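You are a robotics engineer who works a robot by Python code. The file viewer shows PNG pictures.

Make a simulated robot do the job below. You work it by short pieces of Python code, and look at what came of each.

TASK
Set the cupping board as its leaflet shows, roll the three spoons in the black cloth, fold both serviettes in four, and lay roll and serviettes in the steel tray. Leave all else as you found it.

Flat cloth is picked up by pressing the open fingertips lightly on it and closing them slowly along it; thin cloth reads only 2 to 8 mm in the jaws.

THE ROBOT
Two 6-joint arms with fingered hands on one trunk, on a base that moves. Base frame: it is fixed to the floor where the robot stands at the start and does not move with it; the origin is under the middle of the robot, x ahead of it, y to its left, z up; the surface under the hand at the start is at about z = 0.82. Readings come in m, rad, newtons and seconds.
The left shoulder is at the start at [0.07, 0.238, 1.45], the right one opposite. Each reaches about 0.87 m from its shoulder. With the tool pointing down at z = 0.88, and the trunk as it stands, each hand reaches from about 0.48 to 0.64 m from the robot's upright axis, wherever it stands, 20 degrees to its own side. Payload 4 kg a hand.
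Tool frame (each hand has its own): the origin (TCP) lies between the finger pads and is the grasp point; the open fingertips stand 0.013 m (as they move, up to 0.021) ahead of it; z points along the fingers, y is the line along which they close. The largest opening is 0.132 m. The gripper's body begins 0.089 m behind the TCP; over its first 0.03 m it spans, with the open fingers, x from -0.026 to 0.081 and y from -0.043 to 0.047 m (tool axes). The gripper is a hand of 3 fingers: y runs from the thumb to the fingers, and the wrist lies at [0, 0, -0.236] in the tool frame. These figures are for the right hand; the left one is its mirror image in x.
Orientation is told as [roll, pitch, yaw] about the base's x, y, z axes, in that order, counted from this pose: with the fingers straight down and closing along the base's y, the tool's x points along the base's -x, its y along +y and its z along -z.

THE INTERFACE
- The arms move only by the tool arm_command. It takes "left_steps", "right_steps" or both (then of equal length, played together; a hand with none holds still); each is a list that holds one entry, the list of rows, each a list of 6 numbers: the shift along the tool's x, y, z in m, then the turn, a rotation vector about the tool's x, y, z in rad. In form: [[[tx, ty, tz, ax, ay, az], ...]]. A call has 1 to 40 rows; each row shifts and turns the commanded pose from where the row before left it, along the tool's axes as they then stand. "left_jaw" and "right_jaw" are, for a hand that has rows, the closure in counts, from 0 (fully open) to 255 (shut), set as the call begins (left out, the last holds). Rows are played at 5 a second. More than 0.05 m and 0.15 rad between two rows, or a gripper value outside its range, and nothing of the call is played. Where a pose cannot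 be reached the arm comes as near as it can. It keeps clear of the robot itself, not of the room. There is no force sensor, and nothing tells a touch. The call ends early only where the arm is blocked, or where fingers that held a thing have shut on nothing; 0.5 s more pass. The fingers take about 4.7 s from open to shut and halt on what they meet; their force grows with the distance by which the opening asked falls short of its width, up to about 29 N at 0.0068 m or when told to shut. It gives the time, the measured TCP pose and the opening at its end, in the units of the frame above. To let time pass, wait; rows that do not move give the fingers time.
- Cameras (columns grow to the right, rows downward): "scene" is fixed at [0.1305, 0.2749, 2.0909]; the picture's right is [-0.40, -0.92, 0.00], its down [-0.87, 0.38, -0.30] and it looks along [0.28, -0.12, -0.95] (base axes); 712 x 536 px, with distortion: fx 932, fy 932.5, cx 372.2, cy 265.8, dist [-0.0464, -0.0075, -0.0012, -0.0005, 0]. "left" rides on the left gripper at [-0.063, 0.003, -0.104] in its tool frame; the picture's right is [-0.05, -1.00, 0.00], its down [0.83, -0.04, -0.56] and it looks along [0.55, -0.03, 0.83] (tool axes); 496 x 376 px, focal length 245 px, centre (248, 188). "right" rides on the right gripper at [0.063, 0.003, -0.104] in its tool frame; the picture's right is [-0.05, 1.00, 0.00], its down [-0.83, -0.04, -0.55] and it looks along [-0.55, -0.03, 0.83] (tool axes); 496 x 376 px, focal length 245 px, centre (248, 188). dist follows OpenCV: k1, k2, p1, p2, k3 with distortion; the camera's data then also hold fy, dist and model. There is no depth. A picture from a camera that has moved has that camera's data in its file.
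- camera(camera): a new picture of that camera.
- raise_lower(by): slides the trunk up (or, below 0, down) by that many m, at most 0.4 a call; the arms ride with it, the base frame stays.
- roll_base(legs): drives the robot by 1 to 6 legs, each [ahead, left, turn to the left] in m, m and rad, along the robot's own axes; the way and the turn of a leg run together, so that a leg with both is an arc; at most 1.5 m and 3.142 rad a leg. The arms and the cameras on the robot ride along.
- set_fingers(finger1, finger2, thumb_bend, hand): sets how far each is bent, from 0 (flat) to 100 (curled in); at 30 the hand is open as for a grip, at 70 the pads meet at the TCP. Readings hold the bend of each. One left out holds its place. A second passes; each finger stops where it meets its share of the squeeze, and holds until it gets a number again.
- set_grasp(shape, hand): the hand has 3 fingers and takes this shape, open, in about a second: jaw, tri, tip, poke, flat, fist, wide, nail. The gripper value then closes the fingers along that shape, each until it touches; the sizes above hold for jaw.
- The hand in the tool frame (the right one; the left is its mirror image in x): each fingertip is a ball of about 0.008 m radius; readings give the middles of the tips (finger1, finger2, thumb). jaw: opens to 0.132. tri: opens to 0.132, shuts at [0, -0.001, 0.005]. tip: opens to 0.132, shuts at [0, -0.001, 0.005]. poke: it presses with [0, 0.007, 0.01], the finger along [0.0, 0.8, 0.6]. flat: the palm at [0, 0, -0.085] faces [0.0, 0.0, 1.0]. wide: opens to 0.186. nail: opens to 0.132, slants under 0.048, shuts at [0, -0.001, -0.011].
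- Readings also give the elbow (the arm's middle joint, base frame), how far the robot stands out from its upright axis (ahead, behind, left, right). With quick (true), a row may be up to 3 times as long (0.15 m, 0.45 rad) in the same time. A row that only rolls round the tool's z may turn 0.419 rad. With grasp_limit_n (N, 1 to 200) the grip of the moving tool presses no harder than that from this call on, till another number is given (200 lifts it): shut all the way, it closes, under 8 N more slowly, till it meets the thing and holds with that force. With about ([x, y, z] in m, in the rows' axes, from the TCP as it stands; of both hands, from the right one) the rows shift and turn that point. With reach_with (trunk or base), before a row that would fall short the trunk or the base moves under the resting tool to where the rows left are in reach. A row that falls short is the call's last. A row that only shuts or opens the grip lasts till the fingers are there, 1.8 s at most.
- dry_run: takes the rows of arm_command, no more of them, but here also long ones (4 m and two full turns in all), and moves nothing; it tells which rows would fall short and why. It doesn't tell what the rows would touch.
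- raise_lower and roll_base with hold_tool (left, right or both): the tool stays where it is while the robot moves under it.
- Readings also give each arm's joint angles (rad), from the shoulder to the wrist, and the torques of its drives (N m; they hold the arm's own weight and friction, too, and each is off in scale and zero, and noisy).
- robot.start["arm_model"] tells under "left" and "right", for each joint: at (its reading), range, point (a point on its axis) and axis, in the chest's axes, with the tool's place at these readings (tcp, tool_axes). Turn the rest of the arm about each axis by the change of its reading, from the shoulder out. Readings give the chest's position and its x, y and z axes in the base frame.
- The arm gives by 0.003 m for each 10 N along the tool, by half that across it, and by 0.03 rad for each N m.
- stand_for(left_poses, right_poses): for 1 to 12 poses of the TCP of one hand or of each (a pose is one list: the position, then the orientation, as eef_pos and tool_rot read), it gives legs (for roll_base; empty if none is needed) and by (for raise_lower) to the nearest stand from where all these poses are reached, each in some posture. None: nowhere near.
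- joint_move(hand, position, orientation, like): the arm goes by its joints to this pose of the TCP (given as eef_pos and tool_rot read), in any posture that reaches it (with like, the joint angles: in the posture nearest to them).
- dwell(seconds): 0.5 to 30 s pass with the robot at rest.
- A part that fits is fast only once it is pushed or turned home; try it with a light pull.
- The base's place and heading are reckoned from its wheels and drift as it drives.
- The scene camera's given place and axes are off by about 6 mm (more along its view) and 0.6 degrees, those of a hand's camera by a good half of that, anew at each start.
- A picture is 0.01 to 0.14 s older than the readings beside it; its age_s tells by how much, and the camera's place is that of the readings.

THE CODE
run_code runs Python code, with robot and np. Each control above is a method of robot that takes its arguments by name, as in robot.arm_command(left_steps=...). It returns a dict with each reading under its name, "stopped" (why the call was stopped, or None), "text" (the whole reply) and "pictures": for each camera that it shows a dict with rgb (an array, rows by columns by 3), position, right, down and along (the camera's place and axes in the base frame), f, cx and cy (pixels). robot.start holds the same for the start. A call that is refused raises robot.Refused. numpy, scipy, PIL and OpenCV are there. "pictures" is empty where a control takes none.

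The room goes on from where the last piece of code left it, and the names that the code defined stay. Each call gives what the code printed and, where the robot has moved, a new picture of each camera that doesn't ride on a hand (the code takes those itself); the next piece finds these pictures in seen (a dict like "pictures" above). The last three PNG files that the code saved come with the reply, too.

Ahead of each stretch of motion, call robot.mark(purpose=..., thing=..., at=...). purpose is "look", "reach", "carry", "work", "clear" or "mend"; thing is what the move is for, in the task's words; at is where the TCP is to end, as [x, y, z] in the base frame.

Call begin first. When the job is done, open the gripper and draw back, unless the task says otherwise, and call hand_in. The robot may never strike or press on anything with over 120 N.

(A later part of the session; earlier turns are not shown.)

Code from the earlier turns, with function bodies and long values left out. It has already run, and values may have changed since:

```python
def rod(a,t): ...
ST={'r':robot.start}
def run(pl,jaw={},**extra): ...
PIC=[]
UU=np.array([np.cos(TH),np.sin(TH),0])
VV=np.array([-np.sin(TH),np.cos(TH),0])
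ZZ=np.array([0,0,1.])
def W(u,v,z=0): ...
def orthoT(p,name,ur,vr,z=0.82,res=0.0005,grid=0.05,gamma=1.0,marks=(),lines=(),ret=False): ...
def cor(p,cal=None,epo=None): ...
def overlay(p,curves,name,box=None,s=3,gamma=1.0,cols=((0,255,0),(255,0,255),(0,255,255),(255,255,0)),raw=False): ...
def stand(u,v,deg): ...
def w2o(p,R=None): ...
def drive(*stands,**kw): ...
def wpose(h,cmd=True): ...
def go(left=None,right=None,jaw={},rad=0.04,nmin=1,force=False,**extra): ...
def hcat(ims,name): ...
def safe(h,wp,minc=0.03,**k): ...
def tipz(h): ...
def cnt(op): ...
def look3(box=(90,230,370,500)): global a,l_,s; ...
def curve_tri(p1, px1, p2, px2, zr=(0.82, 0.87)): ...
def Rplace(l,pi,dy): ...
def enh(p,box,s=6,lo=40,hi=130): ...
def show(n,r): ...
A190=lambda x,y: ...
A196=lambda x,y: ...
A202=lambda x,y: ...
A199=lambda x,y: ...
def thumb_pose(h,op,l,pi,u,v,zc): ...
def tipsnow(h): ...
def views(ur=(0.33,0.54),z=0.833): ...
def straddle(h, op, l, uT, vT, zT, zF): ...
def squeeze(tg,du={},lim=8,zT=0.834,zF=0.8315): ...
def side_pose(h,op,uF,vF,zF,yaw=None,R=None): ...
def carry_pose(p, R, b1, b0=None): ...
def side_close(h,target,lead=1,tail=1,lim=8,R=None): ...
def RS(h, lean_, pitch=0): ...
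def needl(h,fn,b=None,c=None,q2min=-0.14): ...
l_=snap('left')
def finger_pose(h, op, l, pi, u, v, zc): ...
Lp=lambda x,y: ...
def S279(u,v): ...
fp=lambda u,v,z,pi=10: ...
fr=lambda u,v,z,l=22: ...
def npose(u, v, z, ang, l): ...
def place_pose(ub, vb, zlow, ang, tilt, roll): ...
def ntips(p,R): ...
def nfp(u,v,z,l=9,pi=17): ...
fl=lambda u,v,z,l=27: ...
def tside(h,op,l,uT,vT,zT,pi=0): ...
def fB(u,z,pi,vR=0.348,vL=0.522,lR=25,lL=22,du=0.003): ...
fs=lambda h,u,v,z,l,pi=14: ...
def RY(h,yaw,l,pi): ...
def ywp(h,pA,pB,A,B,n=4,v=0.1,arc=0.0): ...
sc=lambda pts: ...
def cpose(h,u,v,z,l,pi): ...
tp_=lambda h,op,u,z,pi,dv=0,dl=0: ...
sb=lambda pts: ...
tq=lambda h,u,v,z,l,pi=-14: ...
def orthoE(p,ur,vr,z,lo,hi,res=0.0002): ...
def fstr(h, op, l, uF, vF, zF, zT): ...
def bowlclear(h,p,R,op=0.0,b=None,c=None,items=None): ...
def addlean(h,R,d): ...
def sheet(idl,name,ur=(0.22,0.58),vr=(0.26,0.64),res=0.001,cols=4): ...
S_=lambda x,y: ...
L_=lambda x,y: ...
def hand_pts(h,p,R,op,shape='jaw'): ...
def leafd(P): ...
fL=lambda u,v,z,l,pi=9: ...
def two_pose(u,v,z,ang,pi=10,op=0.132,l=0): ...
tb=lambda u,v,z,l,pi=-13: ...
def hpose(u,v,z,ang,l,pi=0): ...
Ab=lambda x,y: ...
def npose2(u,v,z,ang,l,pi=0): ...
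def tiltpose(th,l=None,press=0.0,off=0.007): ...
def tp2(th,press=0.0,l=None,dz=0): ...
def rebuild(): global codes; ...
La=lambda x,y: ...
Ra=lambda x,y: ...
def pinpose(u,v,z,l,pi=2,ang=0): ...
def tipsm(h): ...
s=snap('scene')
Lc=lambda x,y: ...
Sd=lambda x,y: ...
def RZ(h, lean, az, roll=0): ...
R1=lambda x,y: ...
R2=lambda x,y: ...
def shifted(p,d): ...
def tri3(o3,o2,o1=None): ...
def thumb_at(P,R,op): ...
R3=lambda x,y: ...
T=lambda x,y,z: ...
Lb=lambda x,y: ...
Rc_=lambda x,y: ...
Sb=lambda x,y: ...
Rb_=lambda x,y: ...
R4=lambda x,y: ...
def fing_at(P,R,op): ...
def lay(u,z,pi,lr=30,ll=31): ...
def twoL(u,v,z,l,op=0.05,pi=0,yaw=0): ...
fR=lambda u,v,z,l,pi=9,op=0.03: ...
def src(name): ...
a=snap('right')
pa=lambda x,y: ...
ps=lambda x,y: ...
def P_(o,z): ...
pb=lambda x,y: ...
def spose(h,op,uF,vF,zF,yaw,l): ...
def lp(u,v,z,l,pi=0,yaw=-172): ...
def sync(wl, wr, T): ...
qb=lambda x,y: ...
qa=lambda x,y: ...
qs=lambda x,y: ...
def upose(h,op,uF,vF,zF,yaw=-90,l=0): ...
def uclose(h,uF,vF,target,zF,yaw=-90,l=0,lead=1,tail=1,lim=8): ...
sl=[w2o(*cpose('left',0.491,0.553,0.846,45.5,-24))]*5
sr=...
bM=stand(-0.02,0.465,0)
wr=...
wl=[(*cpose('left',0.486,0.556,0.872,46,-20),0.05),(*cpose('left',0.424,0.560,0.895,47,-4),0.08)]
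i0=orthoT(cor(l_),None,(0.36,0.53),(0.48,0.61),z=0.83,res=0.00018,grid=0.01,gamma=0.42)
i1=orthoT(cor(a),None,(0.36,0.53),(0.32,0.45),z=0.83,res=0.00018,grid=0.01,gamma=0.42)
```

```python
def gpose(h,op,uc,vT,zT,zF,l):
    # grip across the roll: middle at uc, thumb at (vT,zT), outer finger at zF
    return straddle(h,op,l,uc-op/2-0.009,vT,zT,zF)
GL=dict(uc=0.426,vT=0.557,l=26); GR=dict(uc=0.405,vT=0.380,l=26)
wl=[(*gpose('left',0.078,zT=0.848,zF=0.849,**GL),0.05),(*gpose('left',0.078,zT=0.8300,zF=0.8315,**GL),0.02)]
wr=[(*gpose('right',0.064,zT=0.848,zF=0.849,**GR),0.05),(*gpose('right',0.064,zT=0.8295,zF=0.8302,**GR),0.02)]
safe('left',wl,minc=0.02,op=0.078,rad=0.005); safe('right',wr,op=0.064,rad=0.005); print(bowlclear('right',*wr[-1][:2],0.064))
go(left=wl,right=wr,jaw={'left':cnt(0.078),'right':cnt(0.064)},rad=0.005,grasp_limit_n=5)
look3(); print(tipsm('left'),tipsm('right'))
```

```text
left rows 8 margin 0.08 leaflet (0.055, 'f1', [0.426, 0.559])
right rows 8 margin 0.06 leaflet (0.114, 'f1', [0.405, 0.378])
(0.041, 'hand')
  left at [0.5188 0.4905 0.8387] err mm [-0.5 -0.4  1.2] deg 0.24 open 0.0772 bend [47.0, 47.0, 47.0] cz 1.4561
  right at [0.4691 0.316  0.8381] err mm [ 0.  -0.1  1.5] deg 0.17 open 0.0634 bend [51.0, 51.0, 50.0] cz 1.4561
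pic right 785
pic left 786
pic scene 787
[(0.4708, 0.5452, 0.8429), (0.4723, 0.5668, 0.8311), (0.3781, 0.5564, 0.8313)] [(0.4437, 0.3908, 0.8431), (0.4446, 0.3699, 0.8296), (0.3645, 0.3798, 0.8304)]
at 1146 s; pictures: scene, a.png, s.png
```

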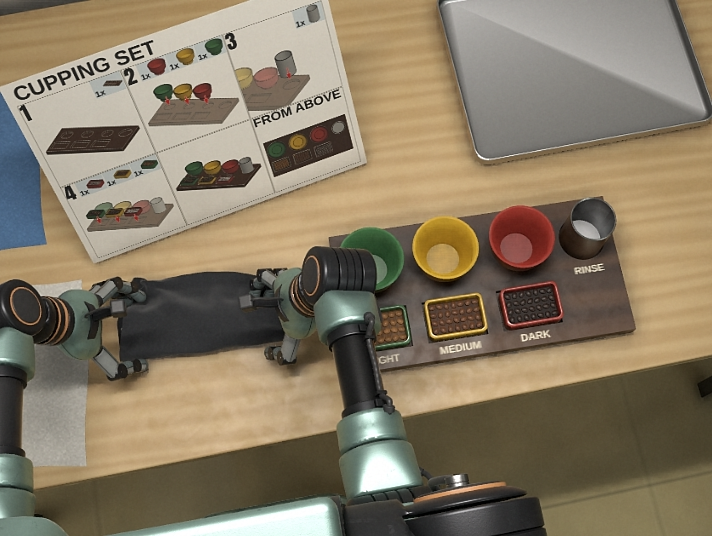

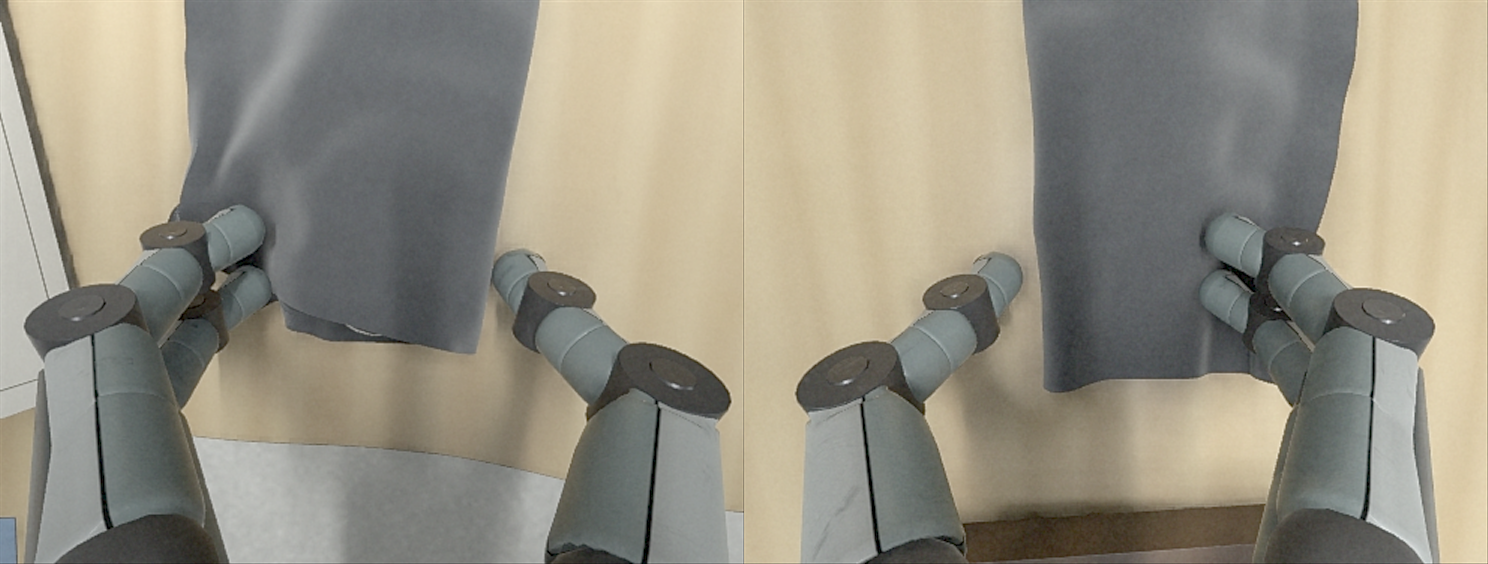

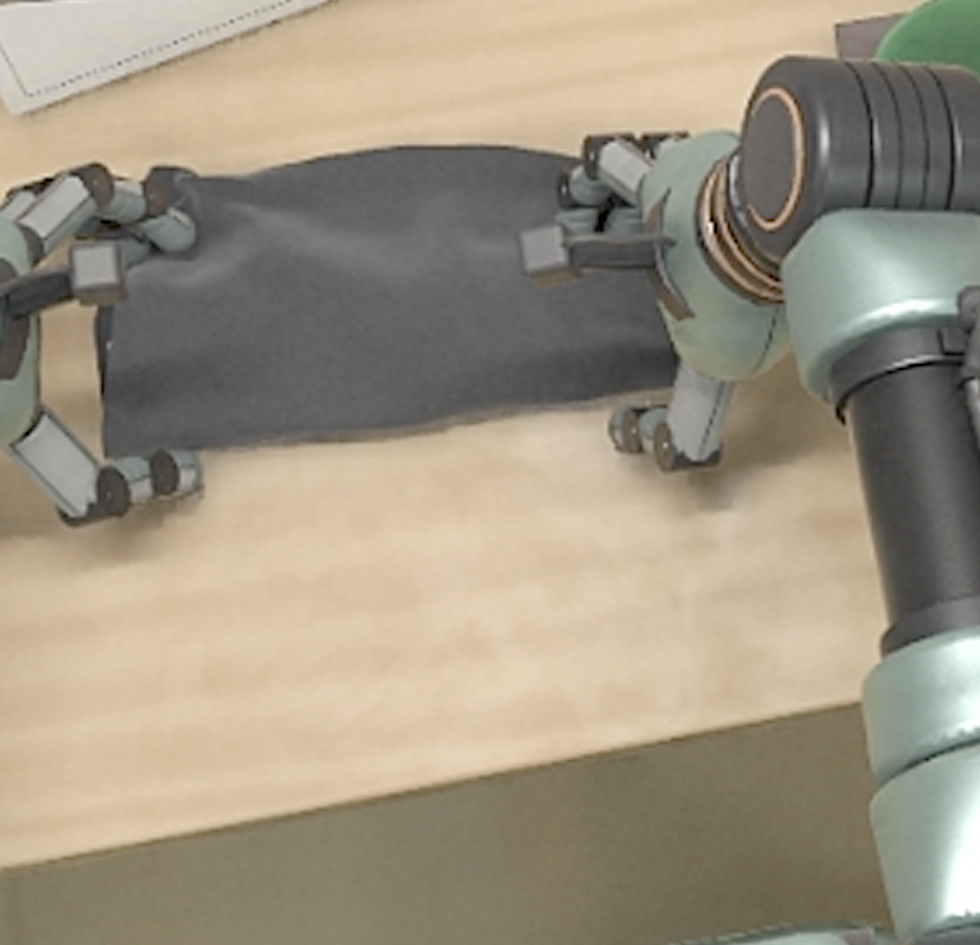

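```python
robot.mark(purpose='work',thing='roll (wind the tail under)',at=[float(x) for x in w2o(W(0.43,0.378,0.838))])
oL=ST['r']['left_opening']; oR=ST['r']['right_opening']; n=7; pl={'left':[],'right':[]}
for k in range(1,n+1):
    f=min(1,k/4)
    pl['left'].append(w2o(*gpose('left',max(0.05,oL-0.0056*(k+0.5)),0.426,0.557-0.003*f,0.8296,0.8308,26)))
    pl['right'].append(w2o(*gpose('right',max(0.05,oR-0.0056*(k+0.5)),0.4045,0.380,0.8293,0.8300,26)))
run(pl,{'left':cnt(0.05),'right':cnt(0.05)},grasp_limit_n=5)
look3(); print(tipsm('left'),tipsm('right'))
```

```text
left at [0.5184 0.4877 0.8385] err mm [-0.3 -0.3  1.5] deg 0.33 open 0.0455 bend [58.0, 57.0, 55.0] cz 1.4559
  right at [0.4688 0.3153 0.8384] err mm [ 0.3 -0.9  2. ] deg 0.41 open 0.0495 bend [55.0, 55.0, 55.0] cz 1.4559
pic right 788
pic left 789
pic scene 790
[(0.453, 0.5425, 0.8419), (0.4552, 0.5641, 0.8313), (0.3929, 0.5544, 0.8323)] [(0.4373, 0.3905, 0.8425), (0.4386, 0.3688, 0.8313), (0.372, 0.3793, 0.8319)]
at 1148 s; pictures: scene, a.png, s.png
```

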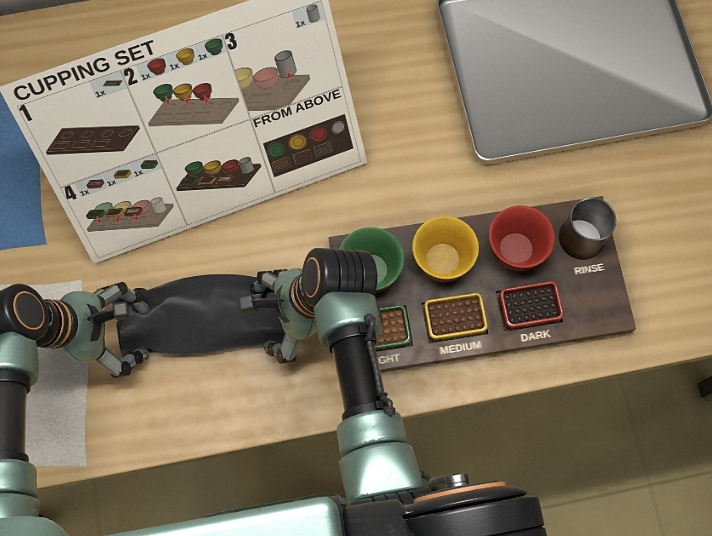

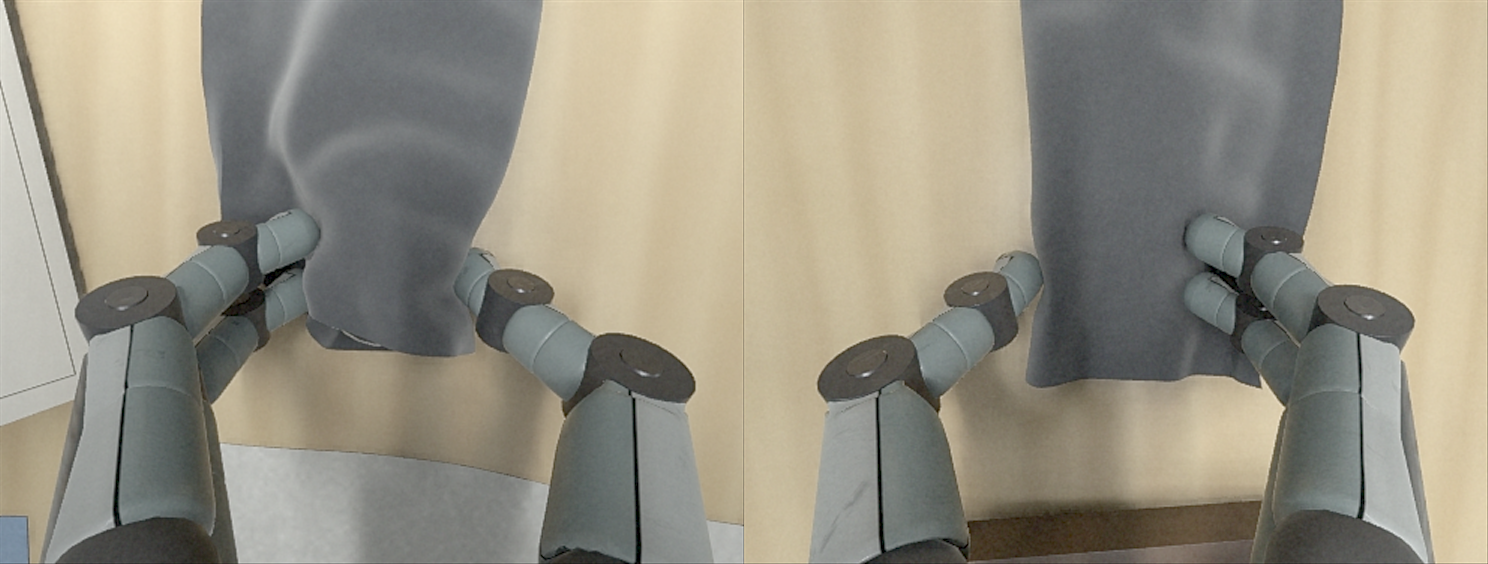

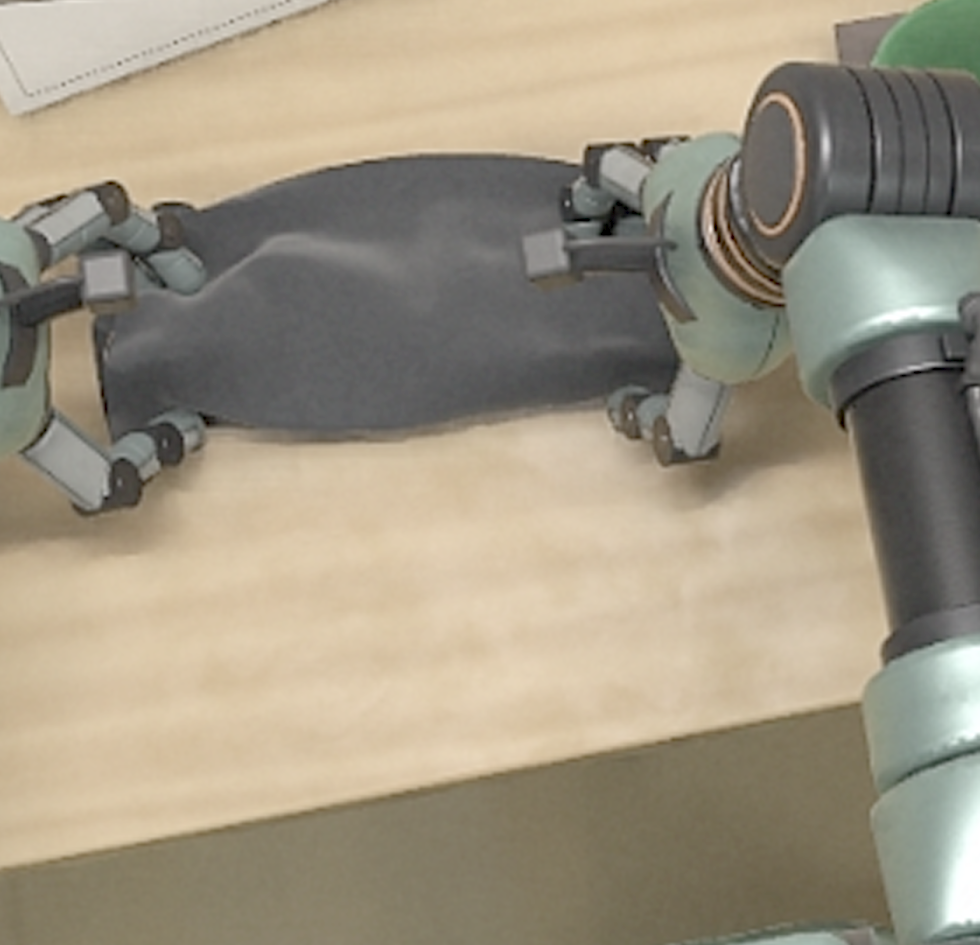

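```python
pl={'left':[w2o(*gpose('left',0.045,0.4255,0.554,0.8296,0.8305,26))]*5,'right':[w2o(*gpose('right',0.045,0.4045,0.380,0.8293,0.8298,26))]*5}
run(pl,{'left':cnt(0.034),'right':cnt(0.034)},grasp_limit_n=5)
look3(); print(tipsm('left'),tipsm('right'))
```

```text
left at [0.5173 0.4878 0.8386] err mm [-0.9 -0.3  1.8] deg 0.29 open 0.0394 bend [61.0, 58.0, 57.0] cz 1.456
  right at [0.4684 0.3157 0.8372] err mm [-0.  -0.5  0.9] deg 0.36 open 0.0319 bend [62.0, 61.0, 61.0] cz 1.456
pic right 791
pic left 792
pic scene 793
[(0.4467, 0.5433, 0.8428), (0.4528, 0.5644, 0.8324), (0.3963, 0.5536, 0.8315)] [(0.425, 0.3908, 0.8395), (0.4269, 0.3688, 0.83), (0.3822, 0.3789, 0.8334)]
at 1150 s; pictures: scene, a.png, s.png
```

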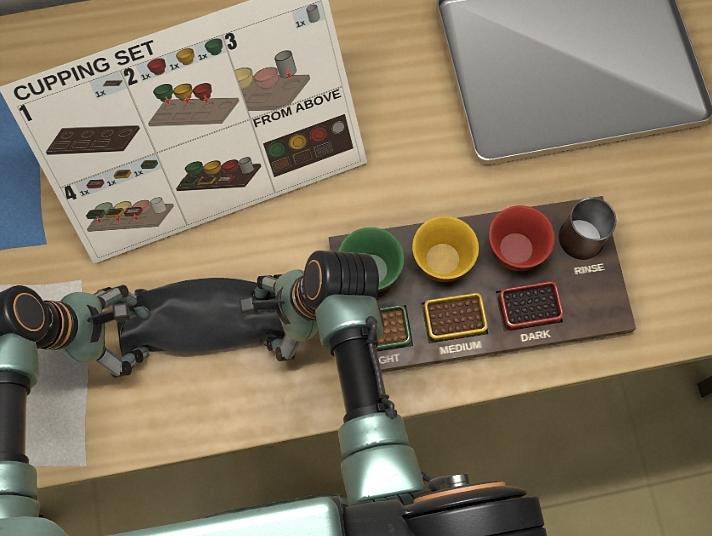

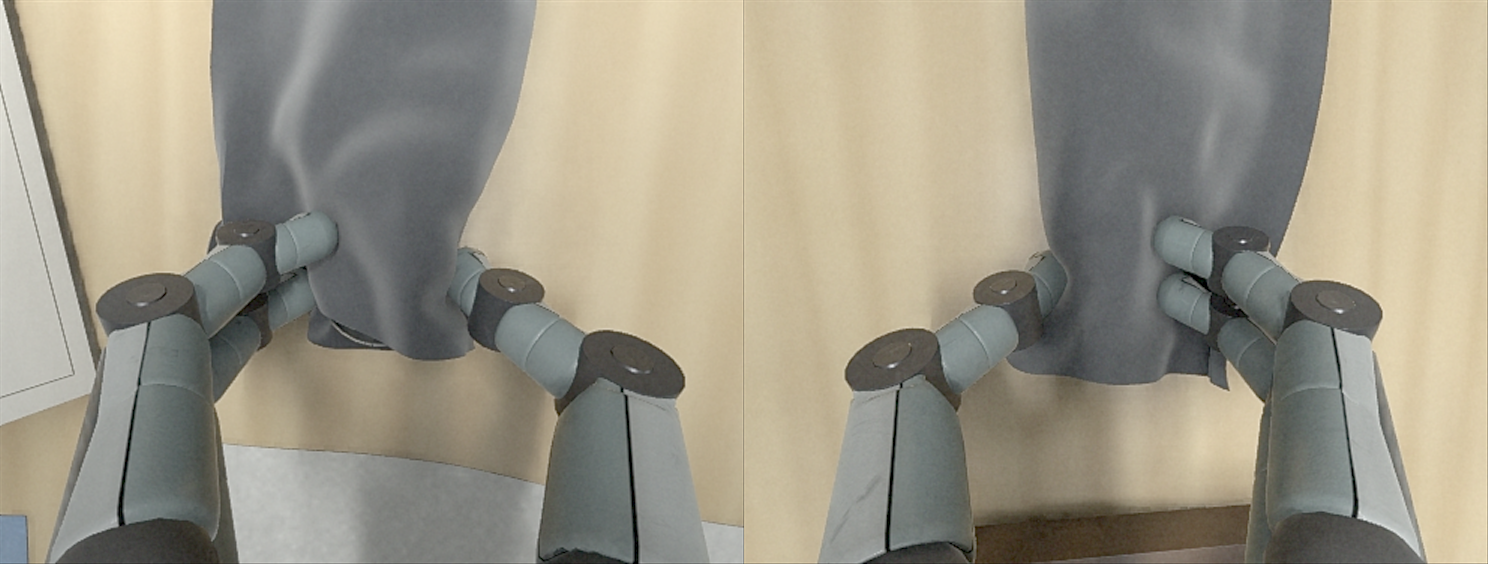

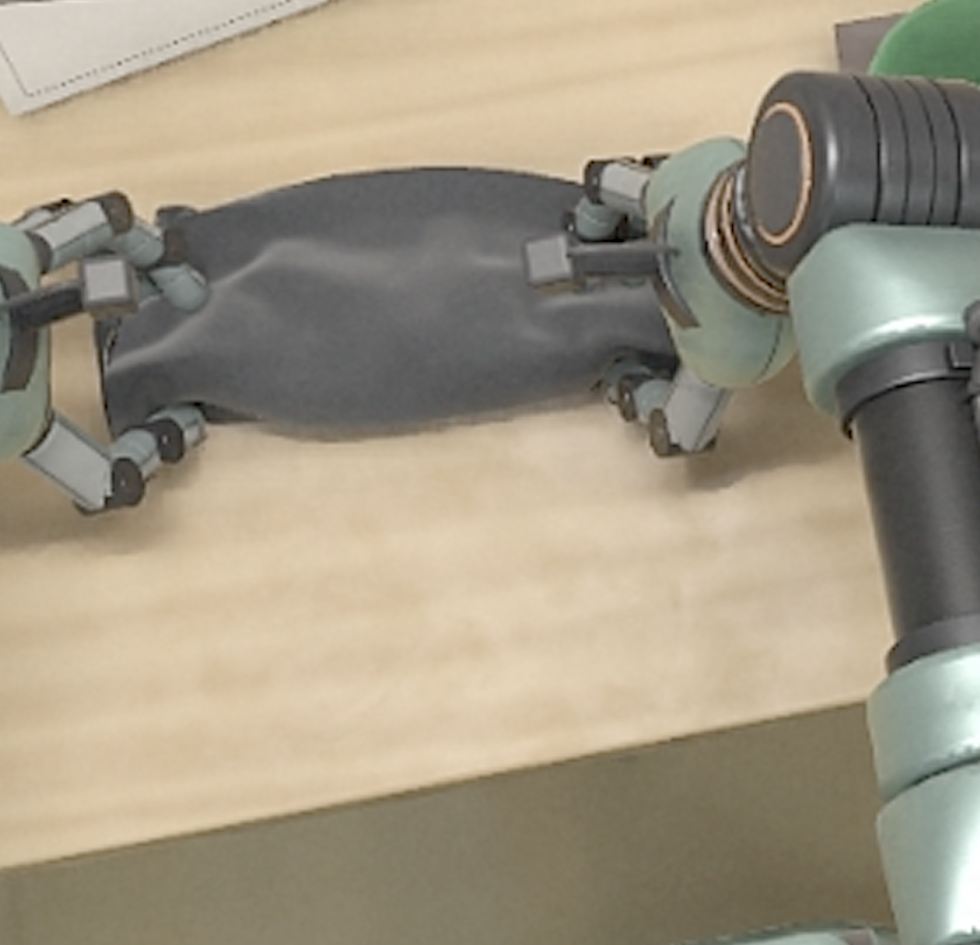

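```python
oR=ST['r']['right_opening']; n=6
pl={'right':[w2o(*gpose('right',max(0.016,oR-0.0056*(k+0.5)),0.4045,0.379,0.8298,0.8298,26)) for k in range(1,n+1)]}
run(pl,{'right':cnt(0.016)},grasp_limit_n=5)
look3(); print(tipsm('left'),tipsm('right'))
```

```text
right at [0.4678 0.3142 0.8372] err mm [-0.1 -1.1  0.7] deg 0.13 open 0.0172 bend [66.0, 65.0, 65.0] cz 1.4559
pic right 794
pic left 795
pic scene 796
[(0.4453, 0.5427, 0.8428), (0.4532, 0.5645, 0.8323), (0.3967, 0.5536, 0.8314)] [(0.4173, 0.389, 0.8402), (0.4212, 0.3665, 0.8306), (0.3891, 0.3777, 0.832)]
at 1152 s; pictures: scene, a.png, s.png
```

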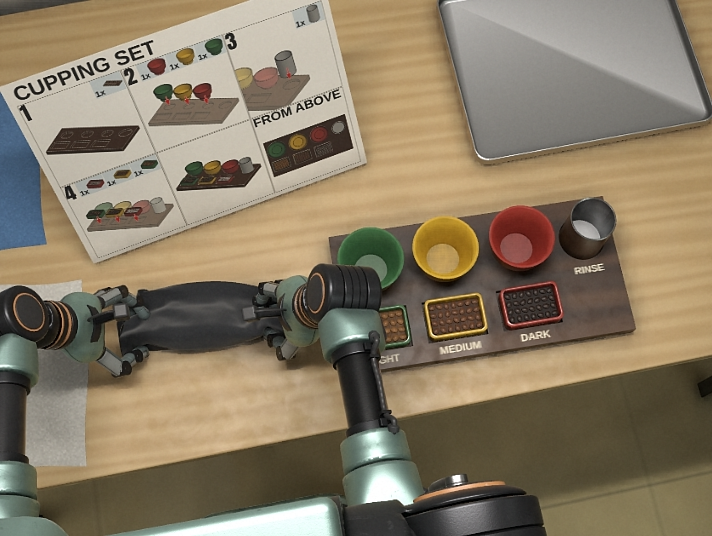

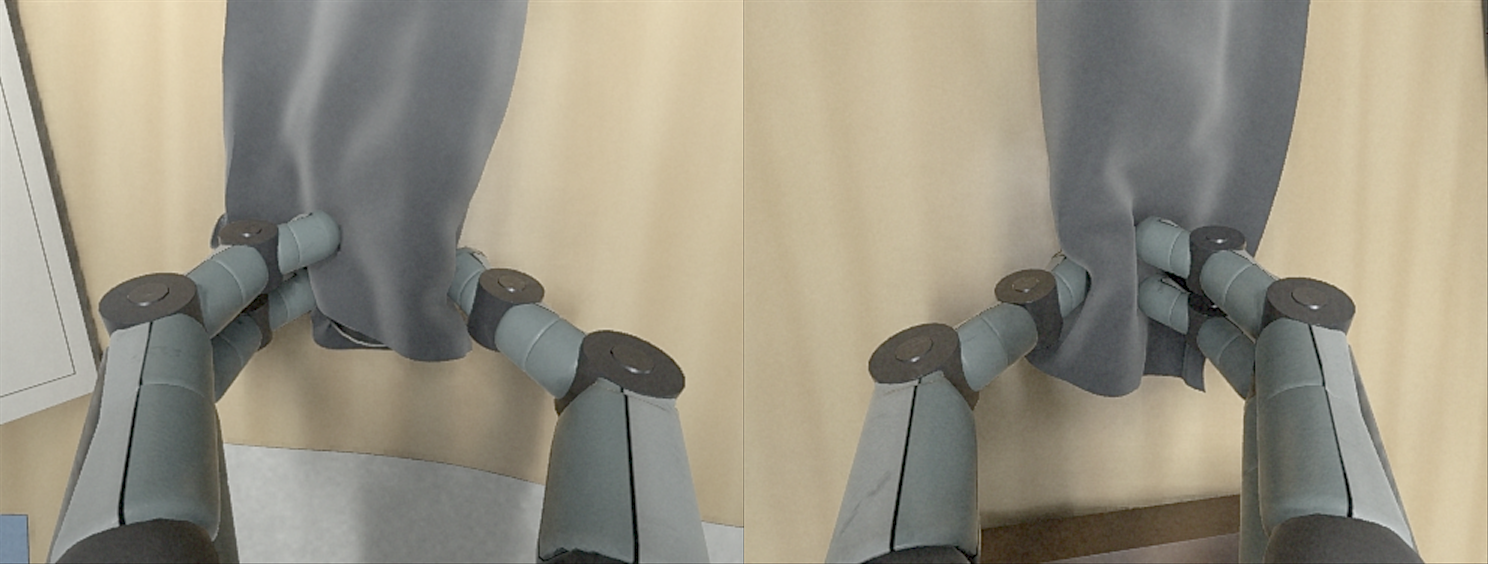

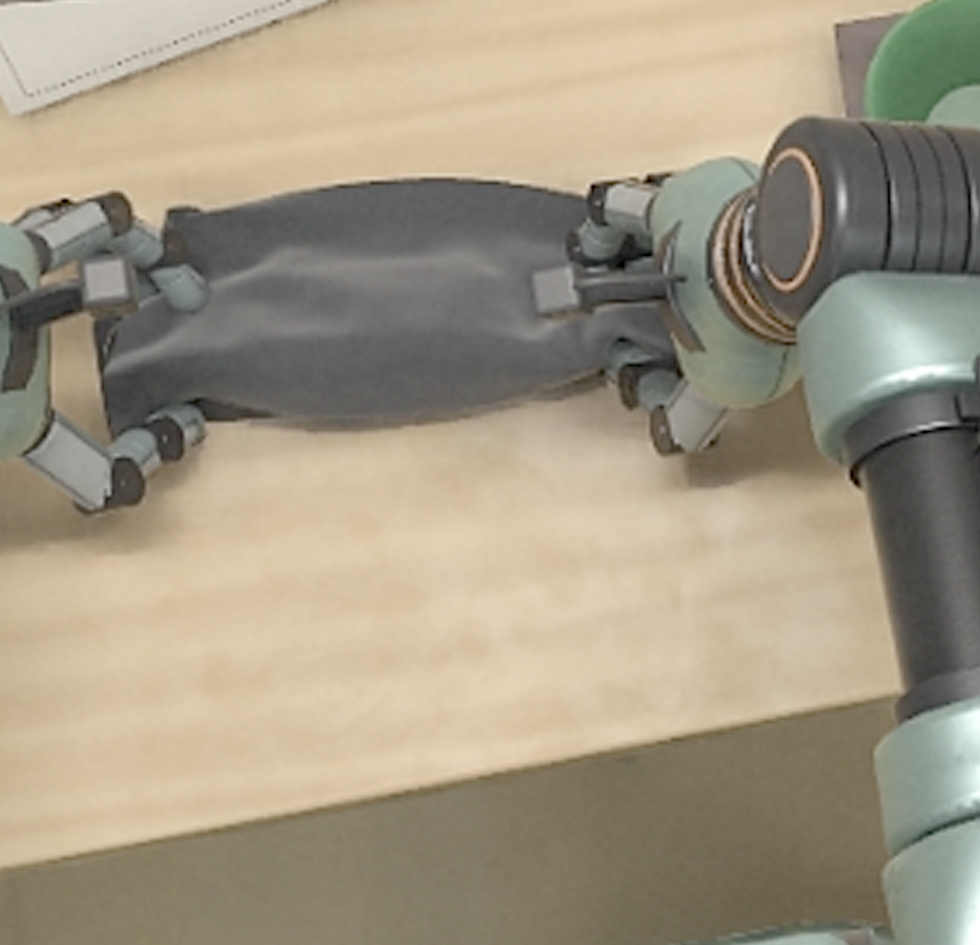

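```python
oR=ST['r']['right_opening']; n=6
pl={'right':[w2o(*gpose('right',max(0.008,oR-0.004*(k+0.5)),0.4045,0.379,0.8300,0.8300,26)) for k in range(1,n+1)]}
run(pl,{'right':255},grasp_limit_n=5)
look3(); print(tipsm('left'),tipsm('right'))
```

```text
right at [0.4673 0.3148 0.8373] err mm [-0.3 -0.6  0.6] deg 0.22 open 0.0119 bend [68.0, 68.0, 67.0] cz 1.456
pic right 797
pic left 798
pic scene 799
[(0.4454, 0.5429, 0.8427), (0.4533, 0.5646, 0.8322), (0.397, 0.554, 0.8321)] [(0.4145, 0.39, 0.8407), (0.4179, 0.3673, 0.8315), (0.3914, 0.3772, 0.8316)]
at 1155 s; pictures: scene, a.png, s.png
```

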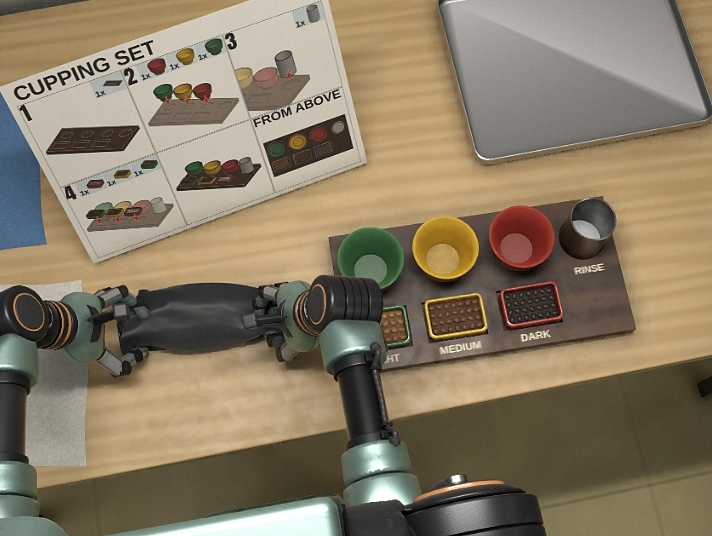

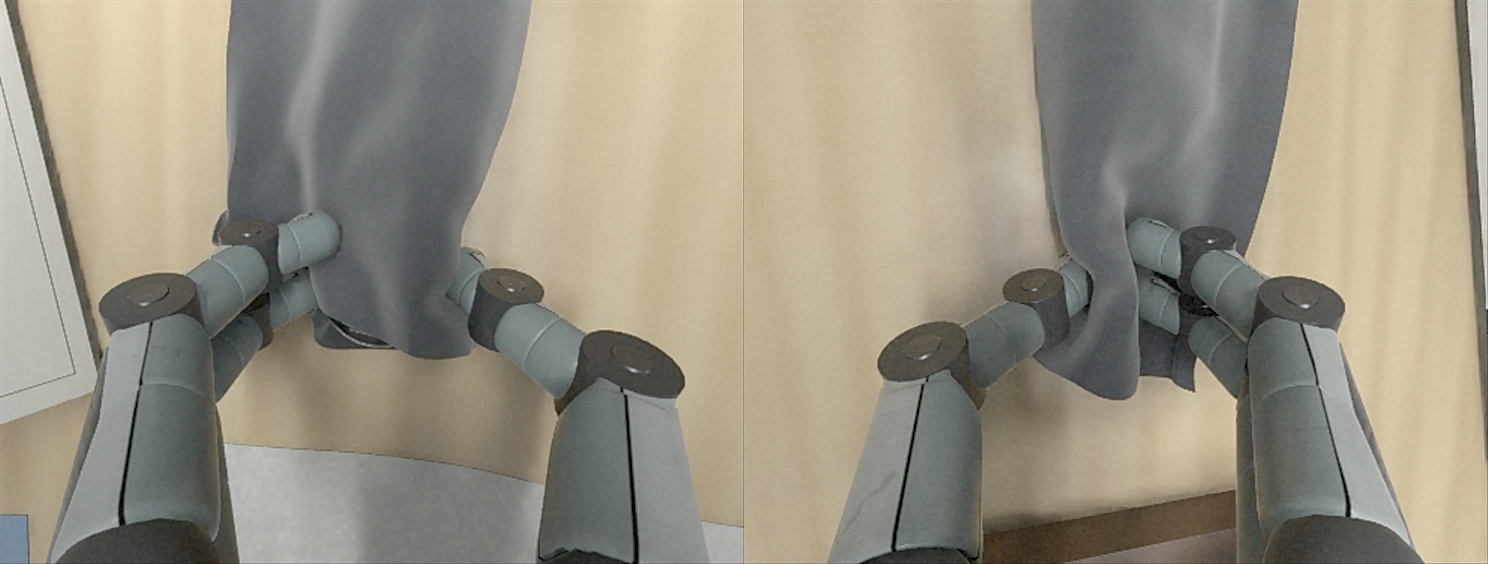

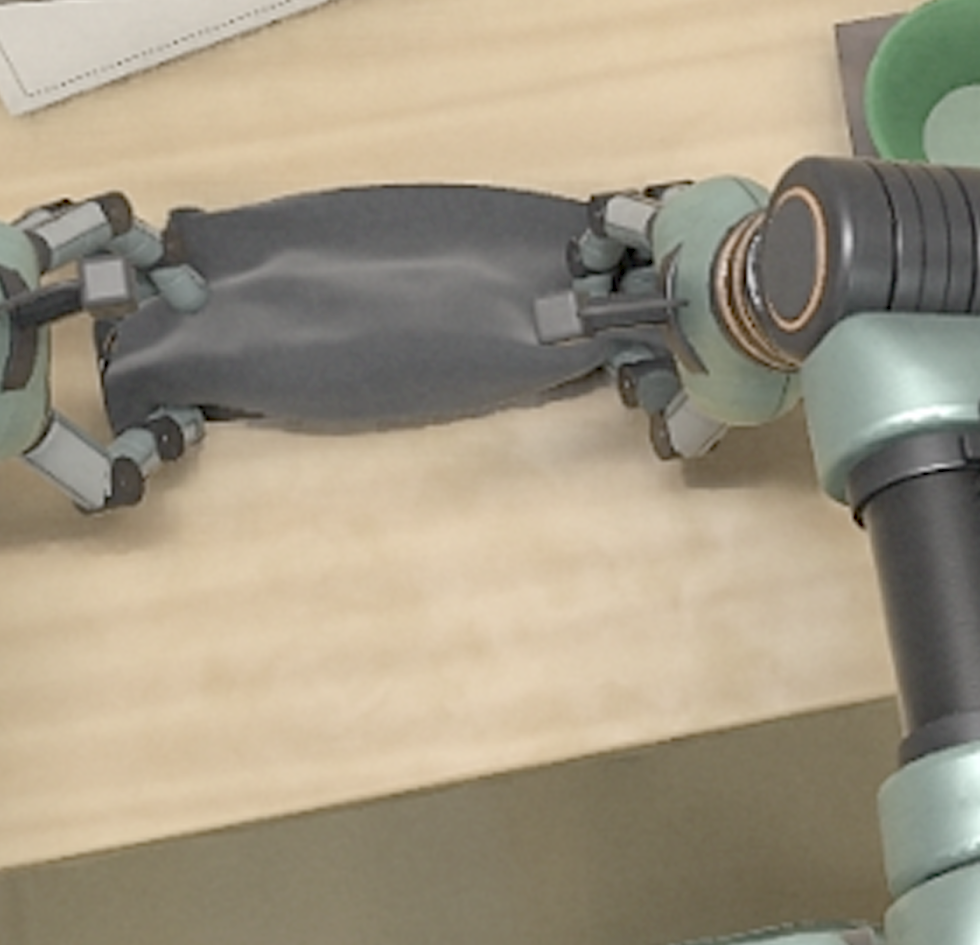

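```python
G0={h:wpose(h) for h in ('left','right')}
def both(d,dl=0,dpi=0,v=0.03):
    out={}
    for h in G0:
        p,R=G0[h]; Rr=rod(VV,np.radians(dpi))@addlean(h,np.eye(3),dl); c=p+0.005*R[:,2]
        out[h]=(c+d[0]*UU+d[1]*VV+d[2]*ZZ-Rr@(0.005*R[:,2]),Rr@R,v)
    return out
k=both((0,0,0.022),0.5,0,0.02)
go(left=[k['left']],right=[k['right']],grasp_limit_n=5)
look3(); print(tipsm('left'),tipsm('right'))
```

```text
left at [0.5183 0.4874 0.8593] err mm [ 0.1 -0.7  0.5] deg 0.18 open 0.0372 bend [61.0, 58.0, 58.0] cz 1.4559
  right at [0.4673 0.3152 0.8586] err mm [-0.3 -0.1 -0.1] deg 0.23 open 0.0112 bend [68.0, 68.0, 67.0] cz 1.4559
pic right 800
pic left 801
pic scene 802
[(0.4478, 0.5424, 0.8642), (0.4539, 0.5641, 0.8531), (0.3975, 0.5536, 0.8529)] [(0.4136, 0.389, 0.8622), (0.4162, 0.3683, 0.8527), (0.3914, 0.3776, 0.853)]
at 1160 s; pictures: scene, a.png, s.png
```

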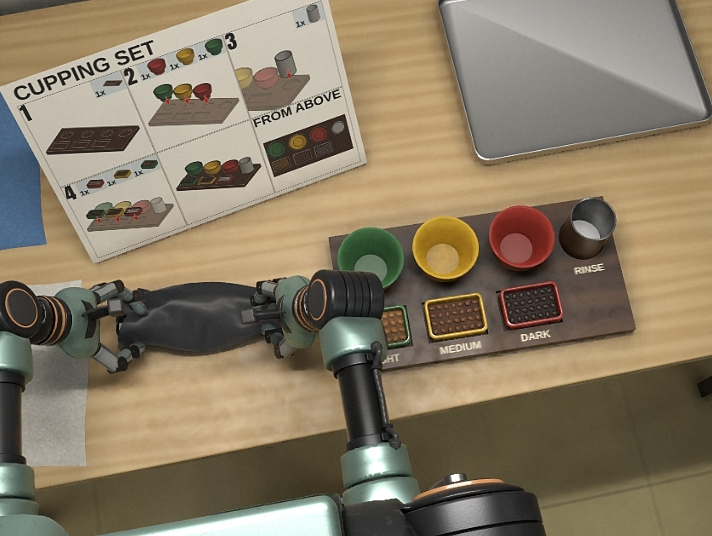

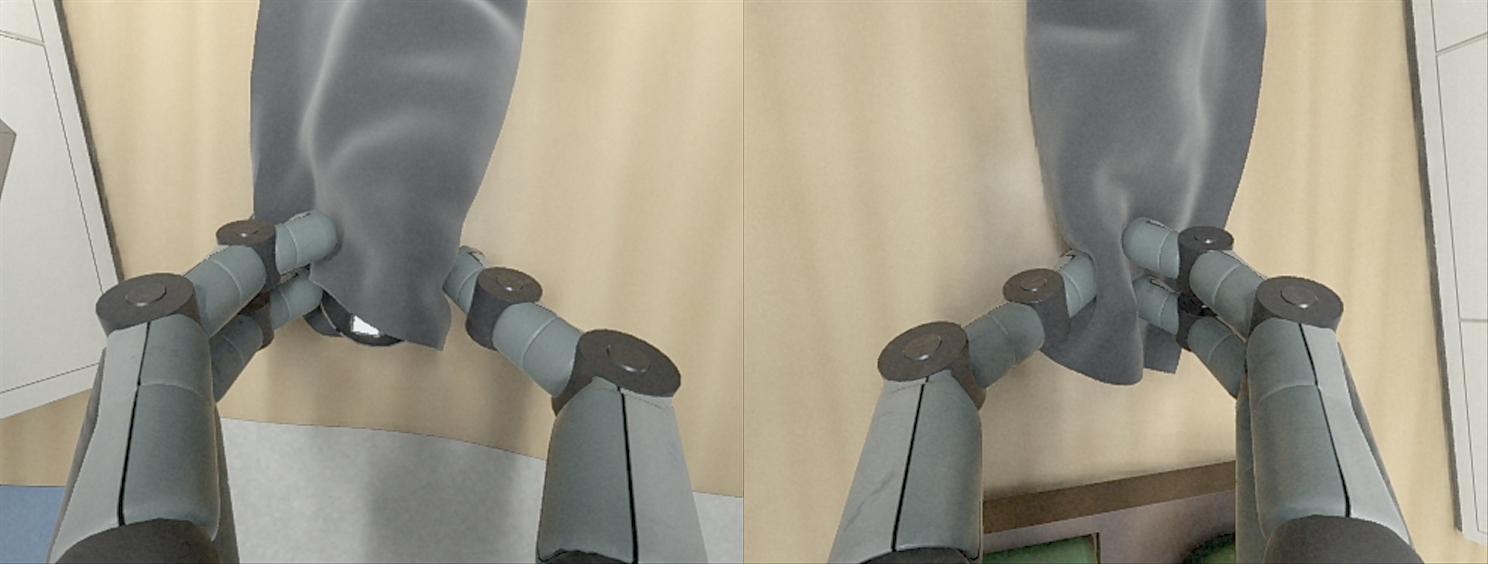

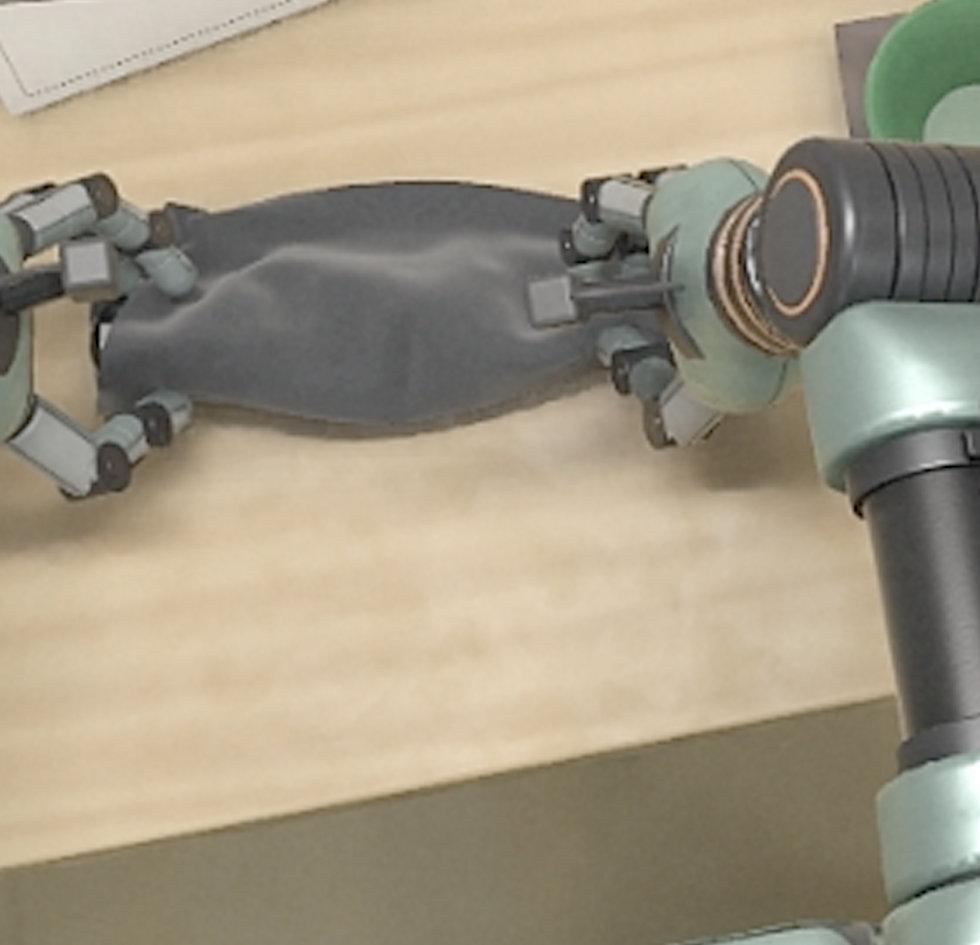

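```python
hcat([overlay(PIC[798],[],None,box=(180,160,320,260),s=5.5,gamma=0.42),overlay(l_,[],None,box=(180,160,320,260),s=5.5,gamma=0.42)],'a.png')
hcat([overlay(PIC[799],[],None,box=(105,270,305,370),s=3.8,gamma=0.4),overlay(s,[],None,box=(105,270,305,370),s=3.8,gamma=0.4)],'b.png')
eL=np.array([(526,2),(520,60),(506,120),(490,170),(470,215)])/1.5
es=sc([(200,400),(250,405),(300,417),(350,423),(400,424),(450,412),(500,392),(550,372),(595,358)])
print(curve_tri(l_,eL,s,es,zr=(0.82,0.89)))
eR=(np.array([(1026,2),(1026,60),(1030,120),(1040,180),(1058,230)])-[744,0])/1.5
print(curve_tri(a,eR,s,es,zr=(0.82,0.89)))
```

```text
[[0.3825 0.4633 0.8435 0.1   ]
 [0.3852 0.4856 0.8525 0.1   ]
 [0.3909 0.5077 0.865  0.1   ]
 [0.3956 0.5231 0.871  0.1   ]
 [0.3997 0.5356 0.868  0.3   ]]
[[0.3809 0.4662 0.852  0.    ]
 [0.3796 0.4462 0.8585 0.    ]
 [0.3794 0.4242 0.8735 0.    ]
 [0.3809 0.407  0.8815 0.1   ]
 [0.3851 0.3942 0.8735 0.1   ]]
at 1160 s; pictures: a.png, b.png
```

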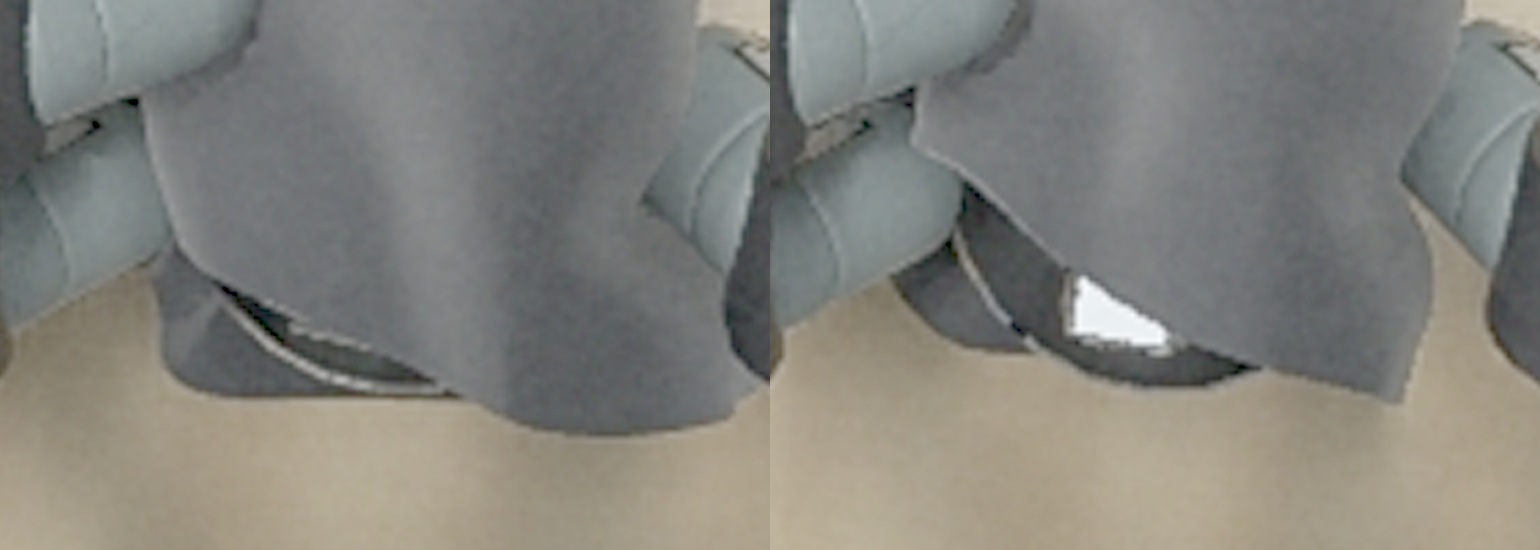

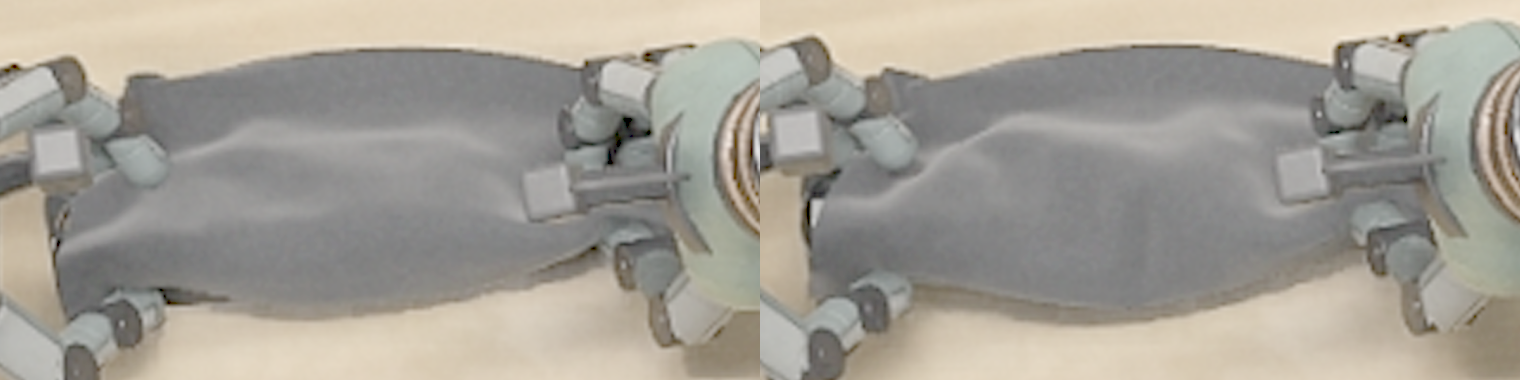

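```python
def both(d,dl=0,dpi=0,v=0.03,sp=0):
    out={}
    for h in G0:
        p,R=G0[h]; Rr=rod(VV,np.radians(dpi))@addlean(h,np.eye(3),dl); c=p+0.005*R[:,2]
        out[h]=(c+d[0]*UU+(d[1]+sp*(1 if h=='left' else -1))*VV+d[2]*ZZ-Rr@(0.005*R[:,2]),Rr@R,v)
    return out
k=both((-0.025,0,0.05),2.0,20,0.025,0.001)
safe('left',[k['left']],op=0.04); safe('right',[k['right']],op=0.012); print(bowlclear('right',*k['right'][:2],0.012))
go(left=[k['left']],right=[k['right']],jaw={'left':255},grasp_limit_n=5)
look3(); print(tipsm('left'),tipsm('right'))
```

```text
left rows 8 margin 0.07 leaflet (0.075, 'f1', [0.419, 0.556])
right rows 8 margin 0.05 leaflet (0.141, 'f1', [0.401, 0.377])
(0.066, 'f1')
STOPPED stopped in row 8 (right hand): the held thing left the tool; the commanded pose is now the measured one
  left at [0.4955 0.4927 0.887 ] err mm [ 0.3 -0.4  0.3] deg 0.30 open 0.0372 bend [61.0, 58.0, 58.0] cz 1.4559
  right at [0.4446 0.3176 0.887 ] err mm [ 0.3 -0.5  0.3] deg 0.32 open 0.0 bend [71.0, 71.0, 70.0] cz 1.4559
pic right 803
pic left 804
pic scene 805
[(0.4249, 0.5441, 0.8841), (0.4265, 0.5657, 0.8712), (0.3737, 0.5547, 0.8905)] [(0.3854, 0.3885, 0.8869), (0.3843, 0.3673, 0.8764), (0.3724, 0.378, 0.8843)]
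at 1163 s; pictures: scene, a.png, s.png
```

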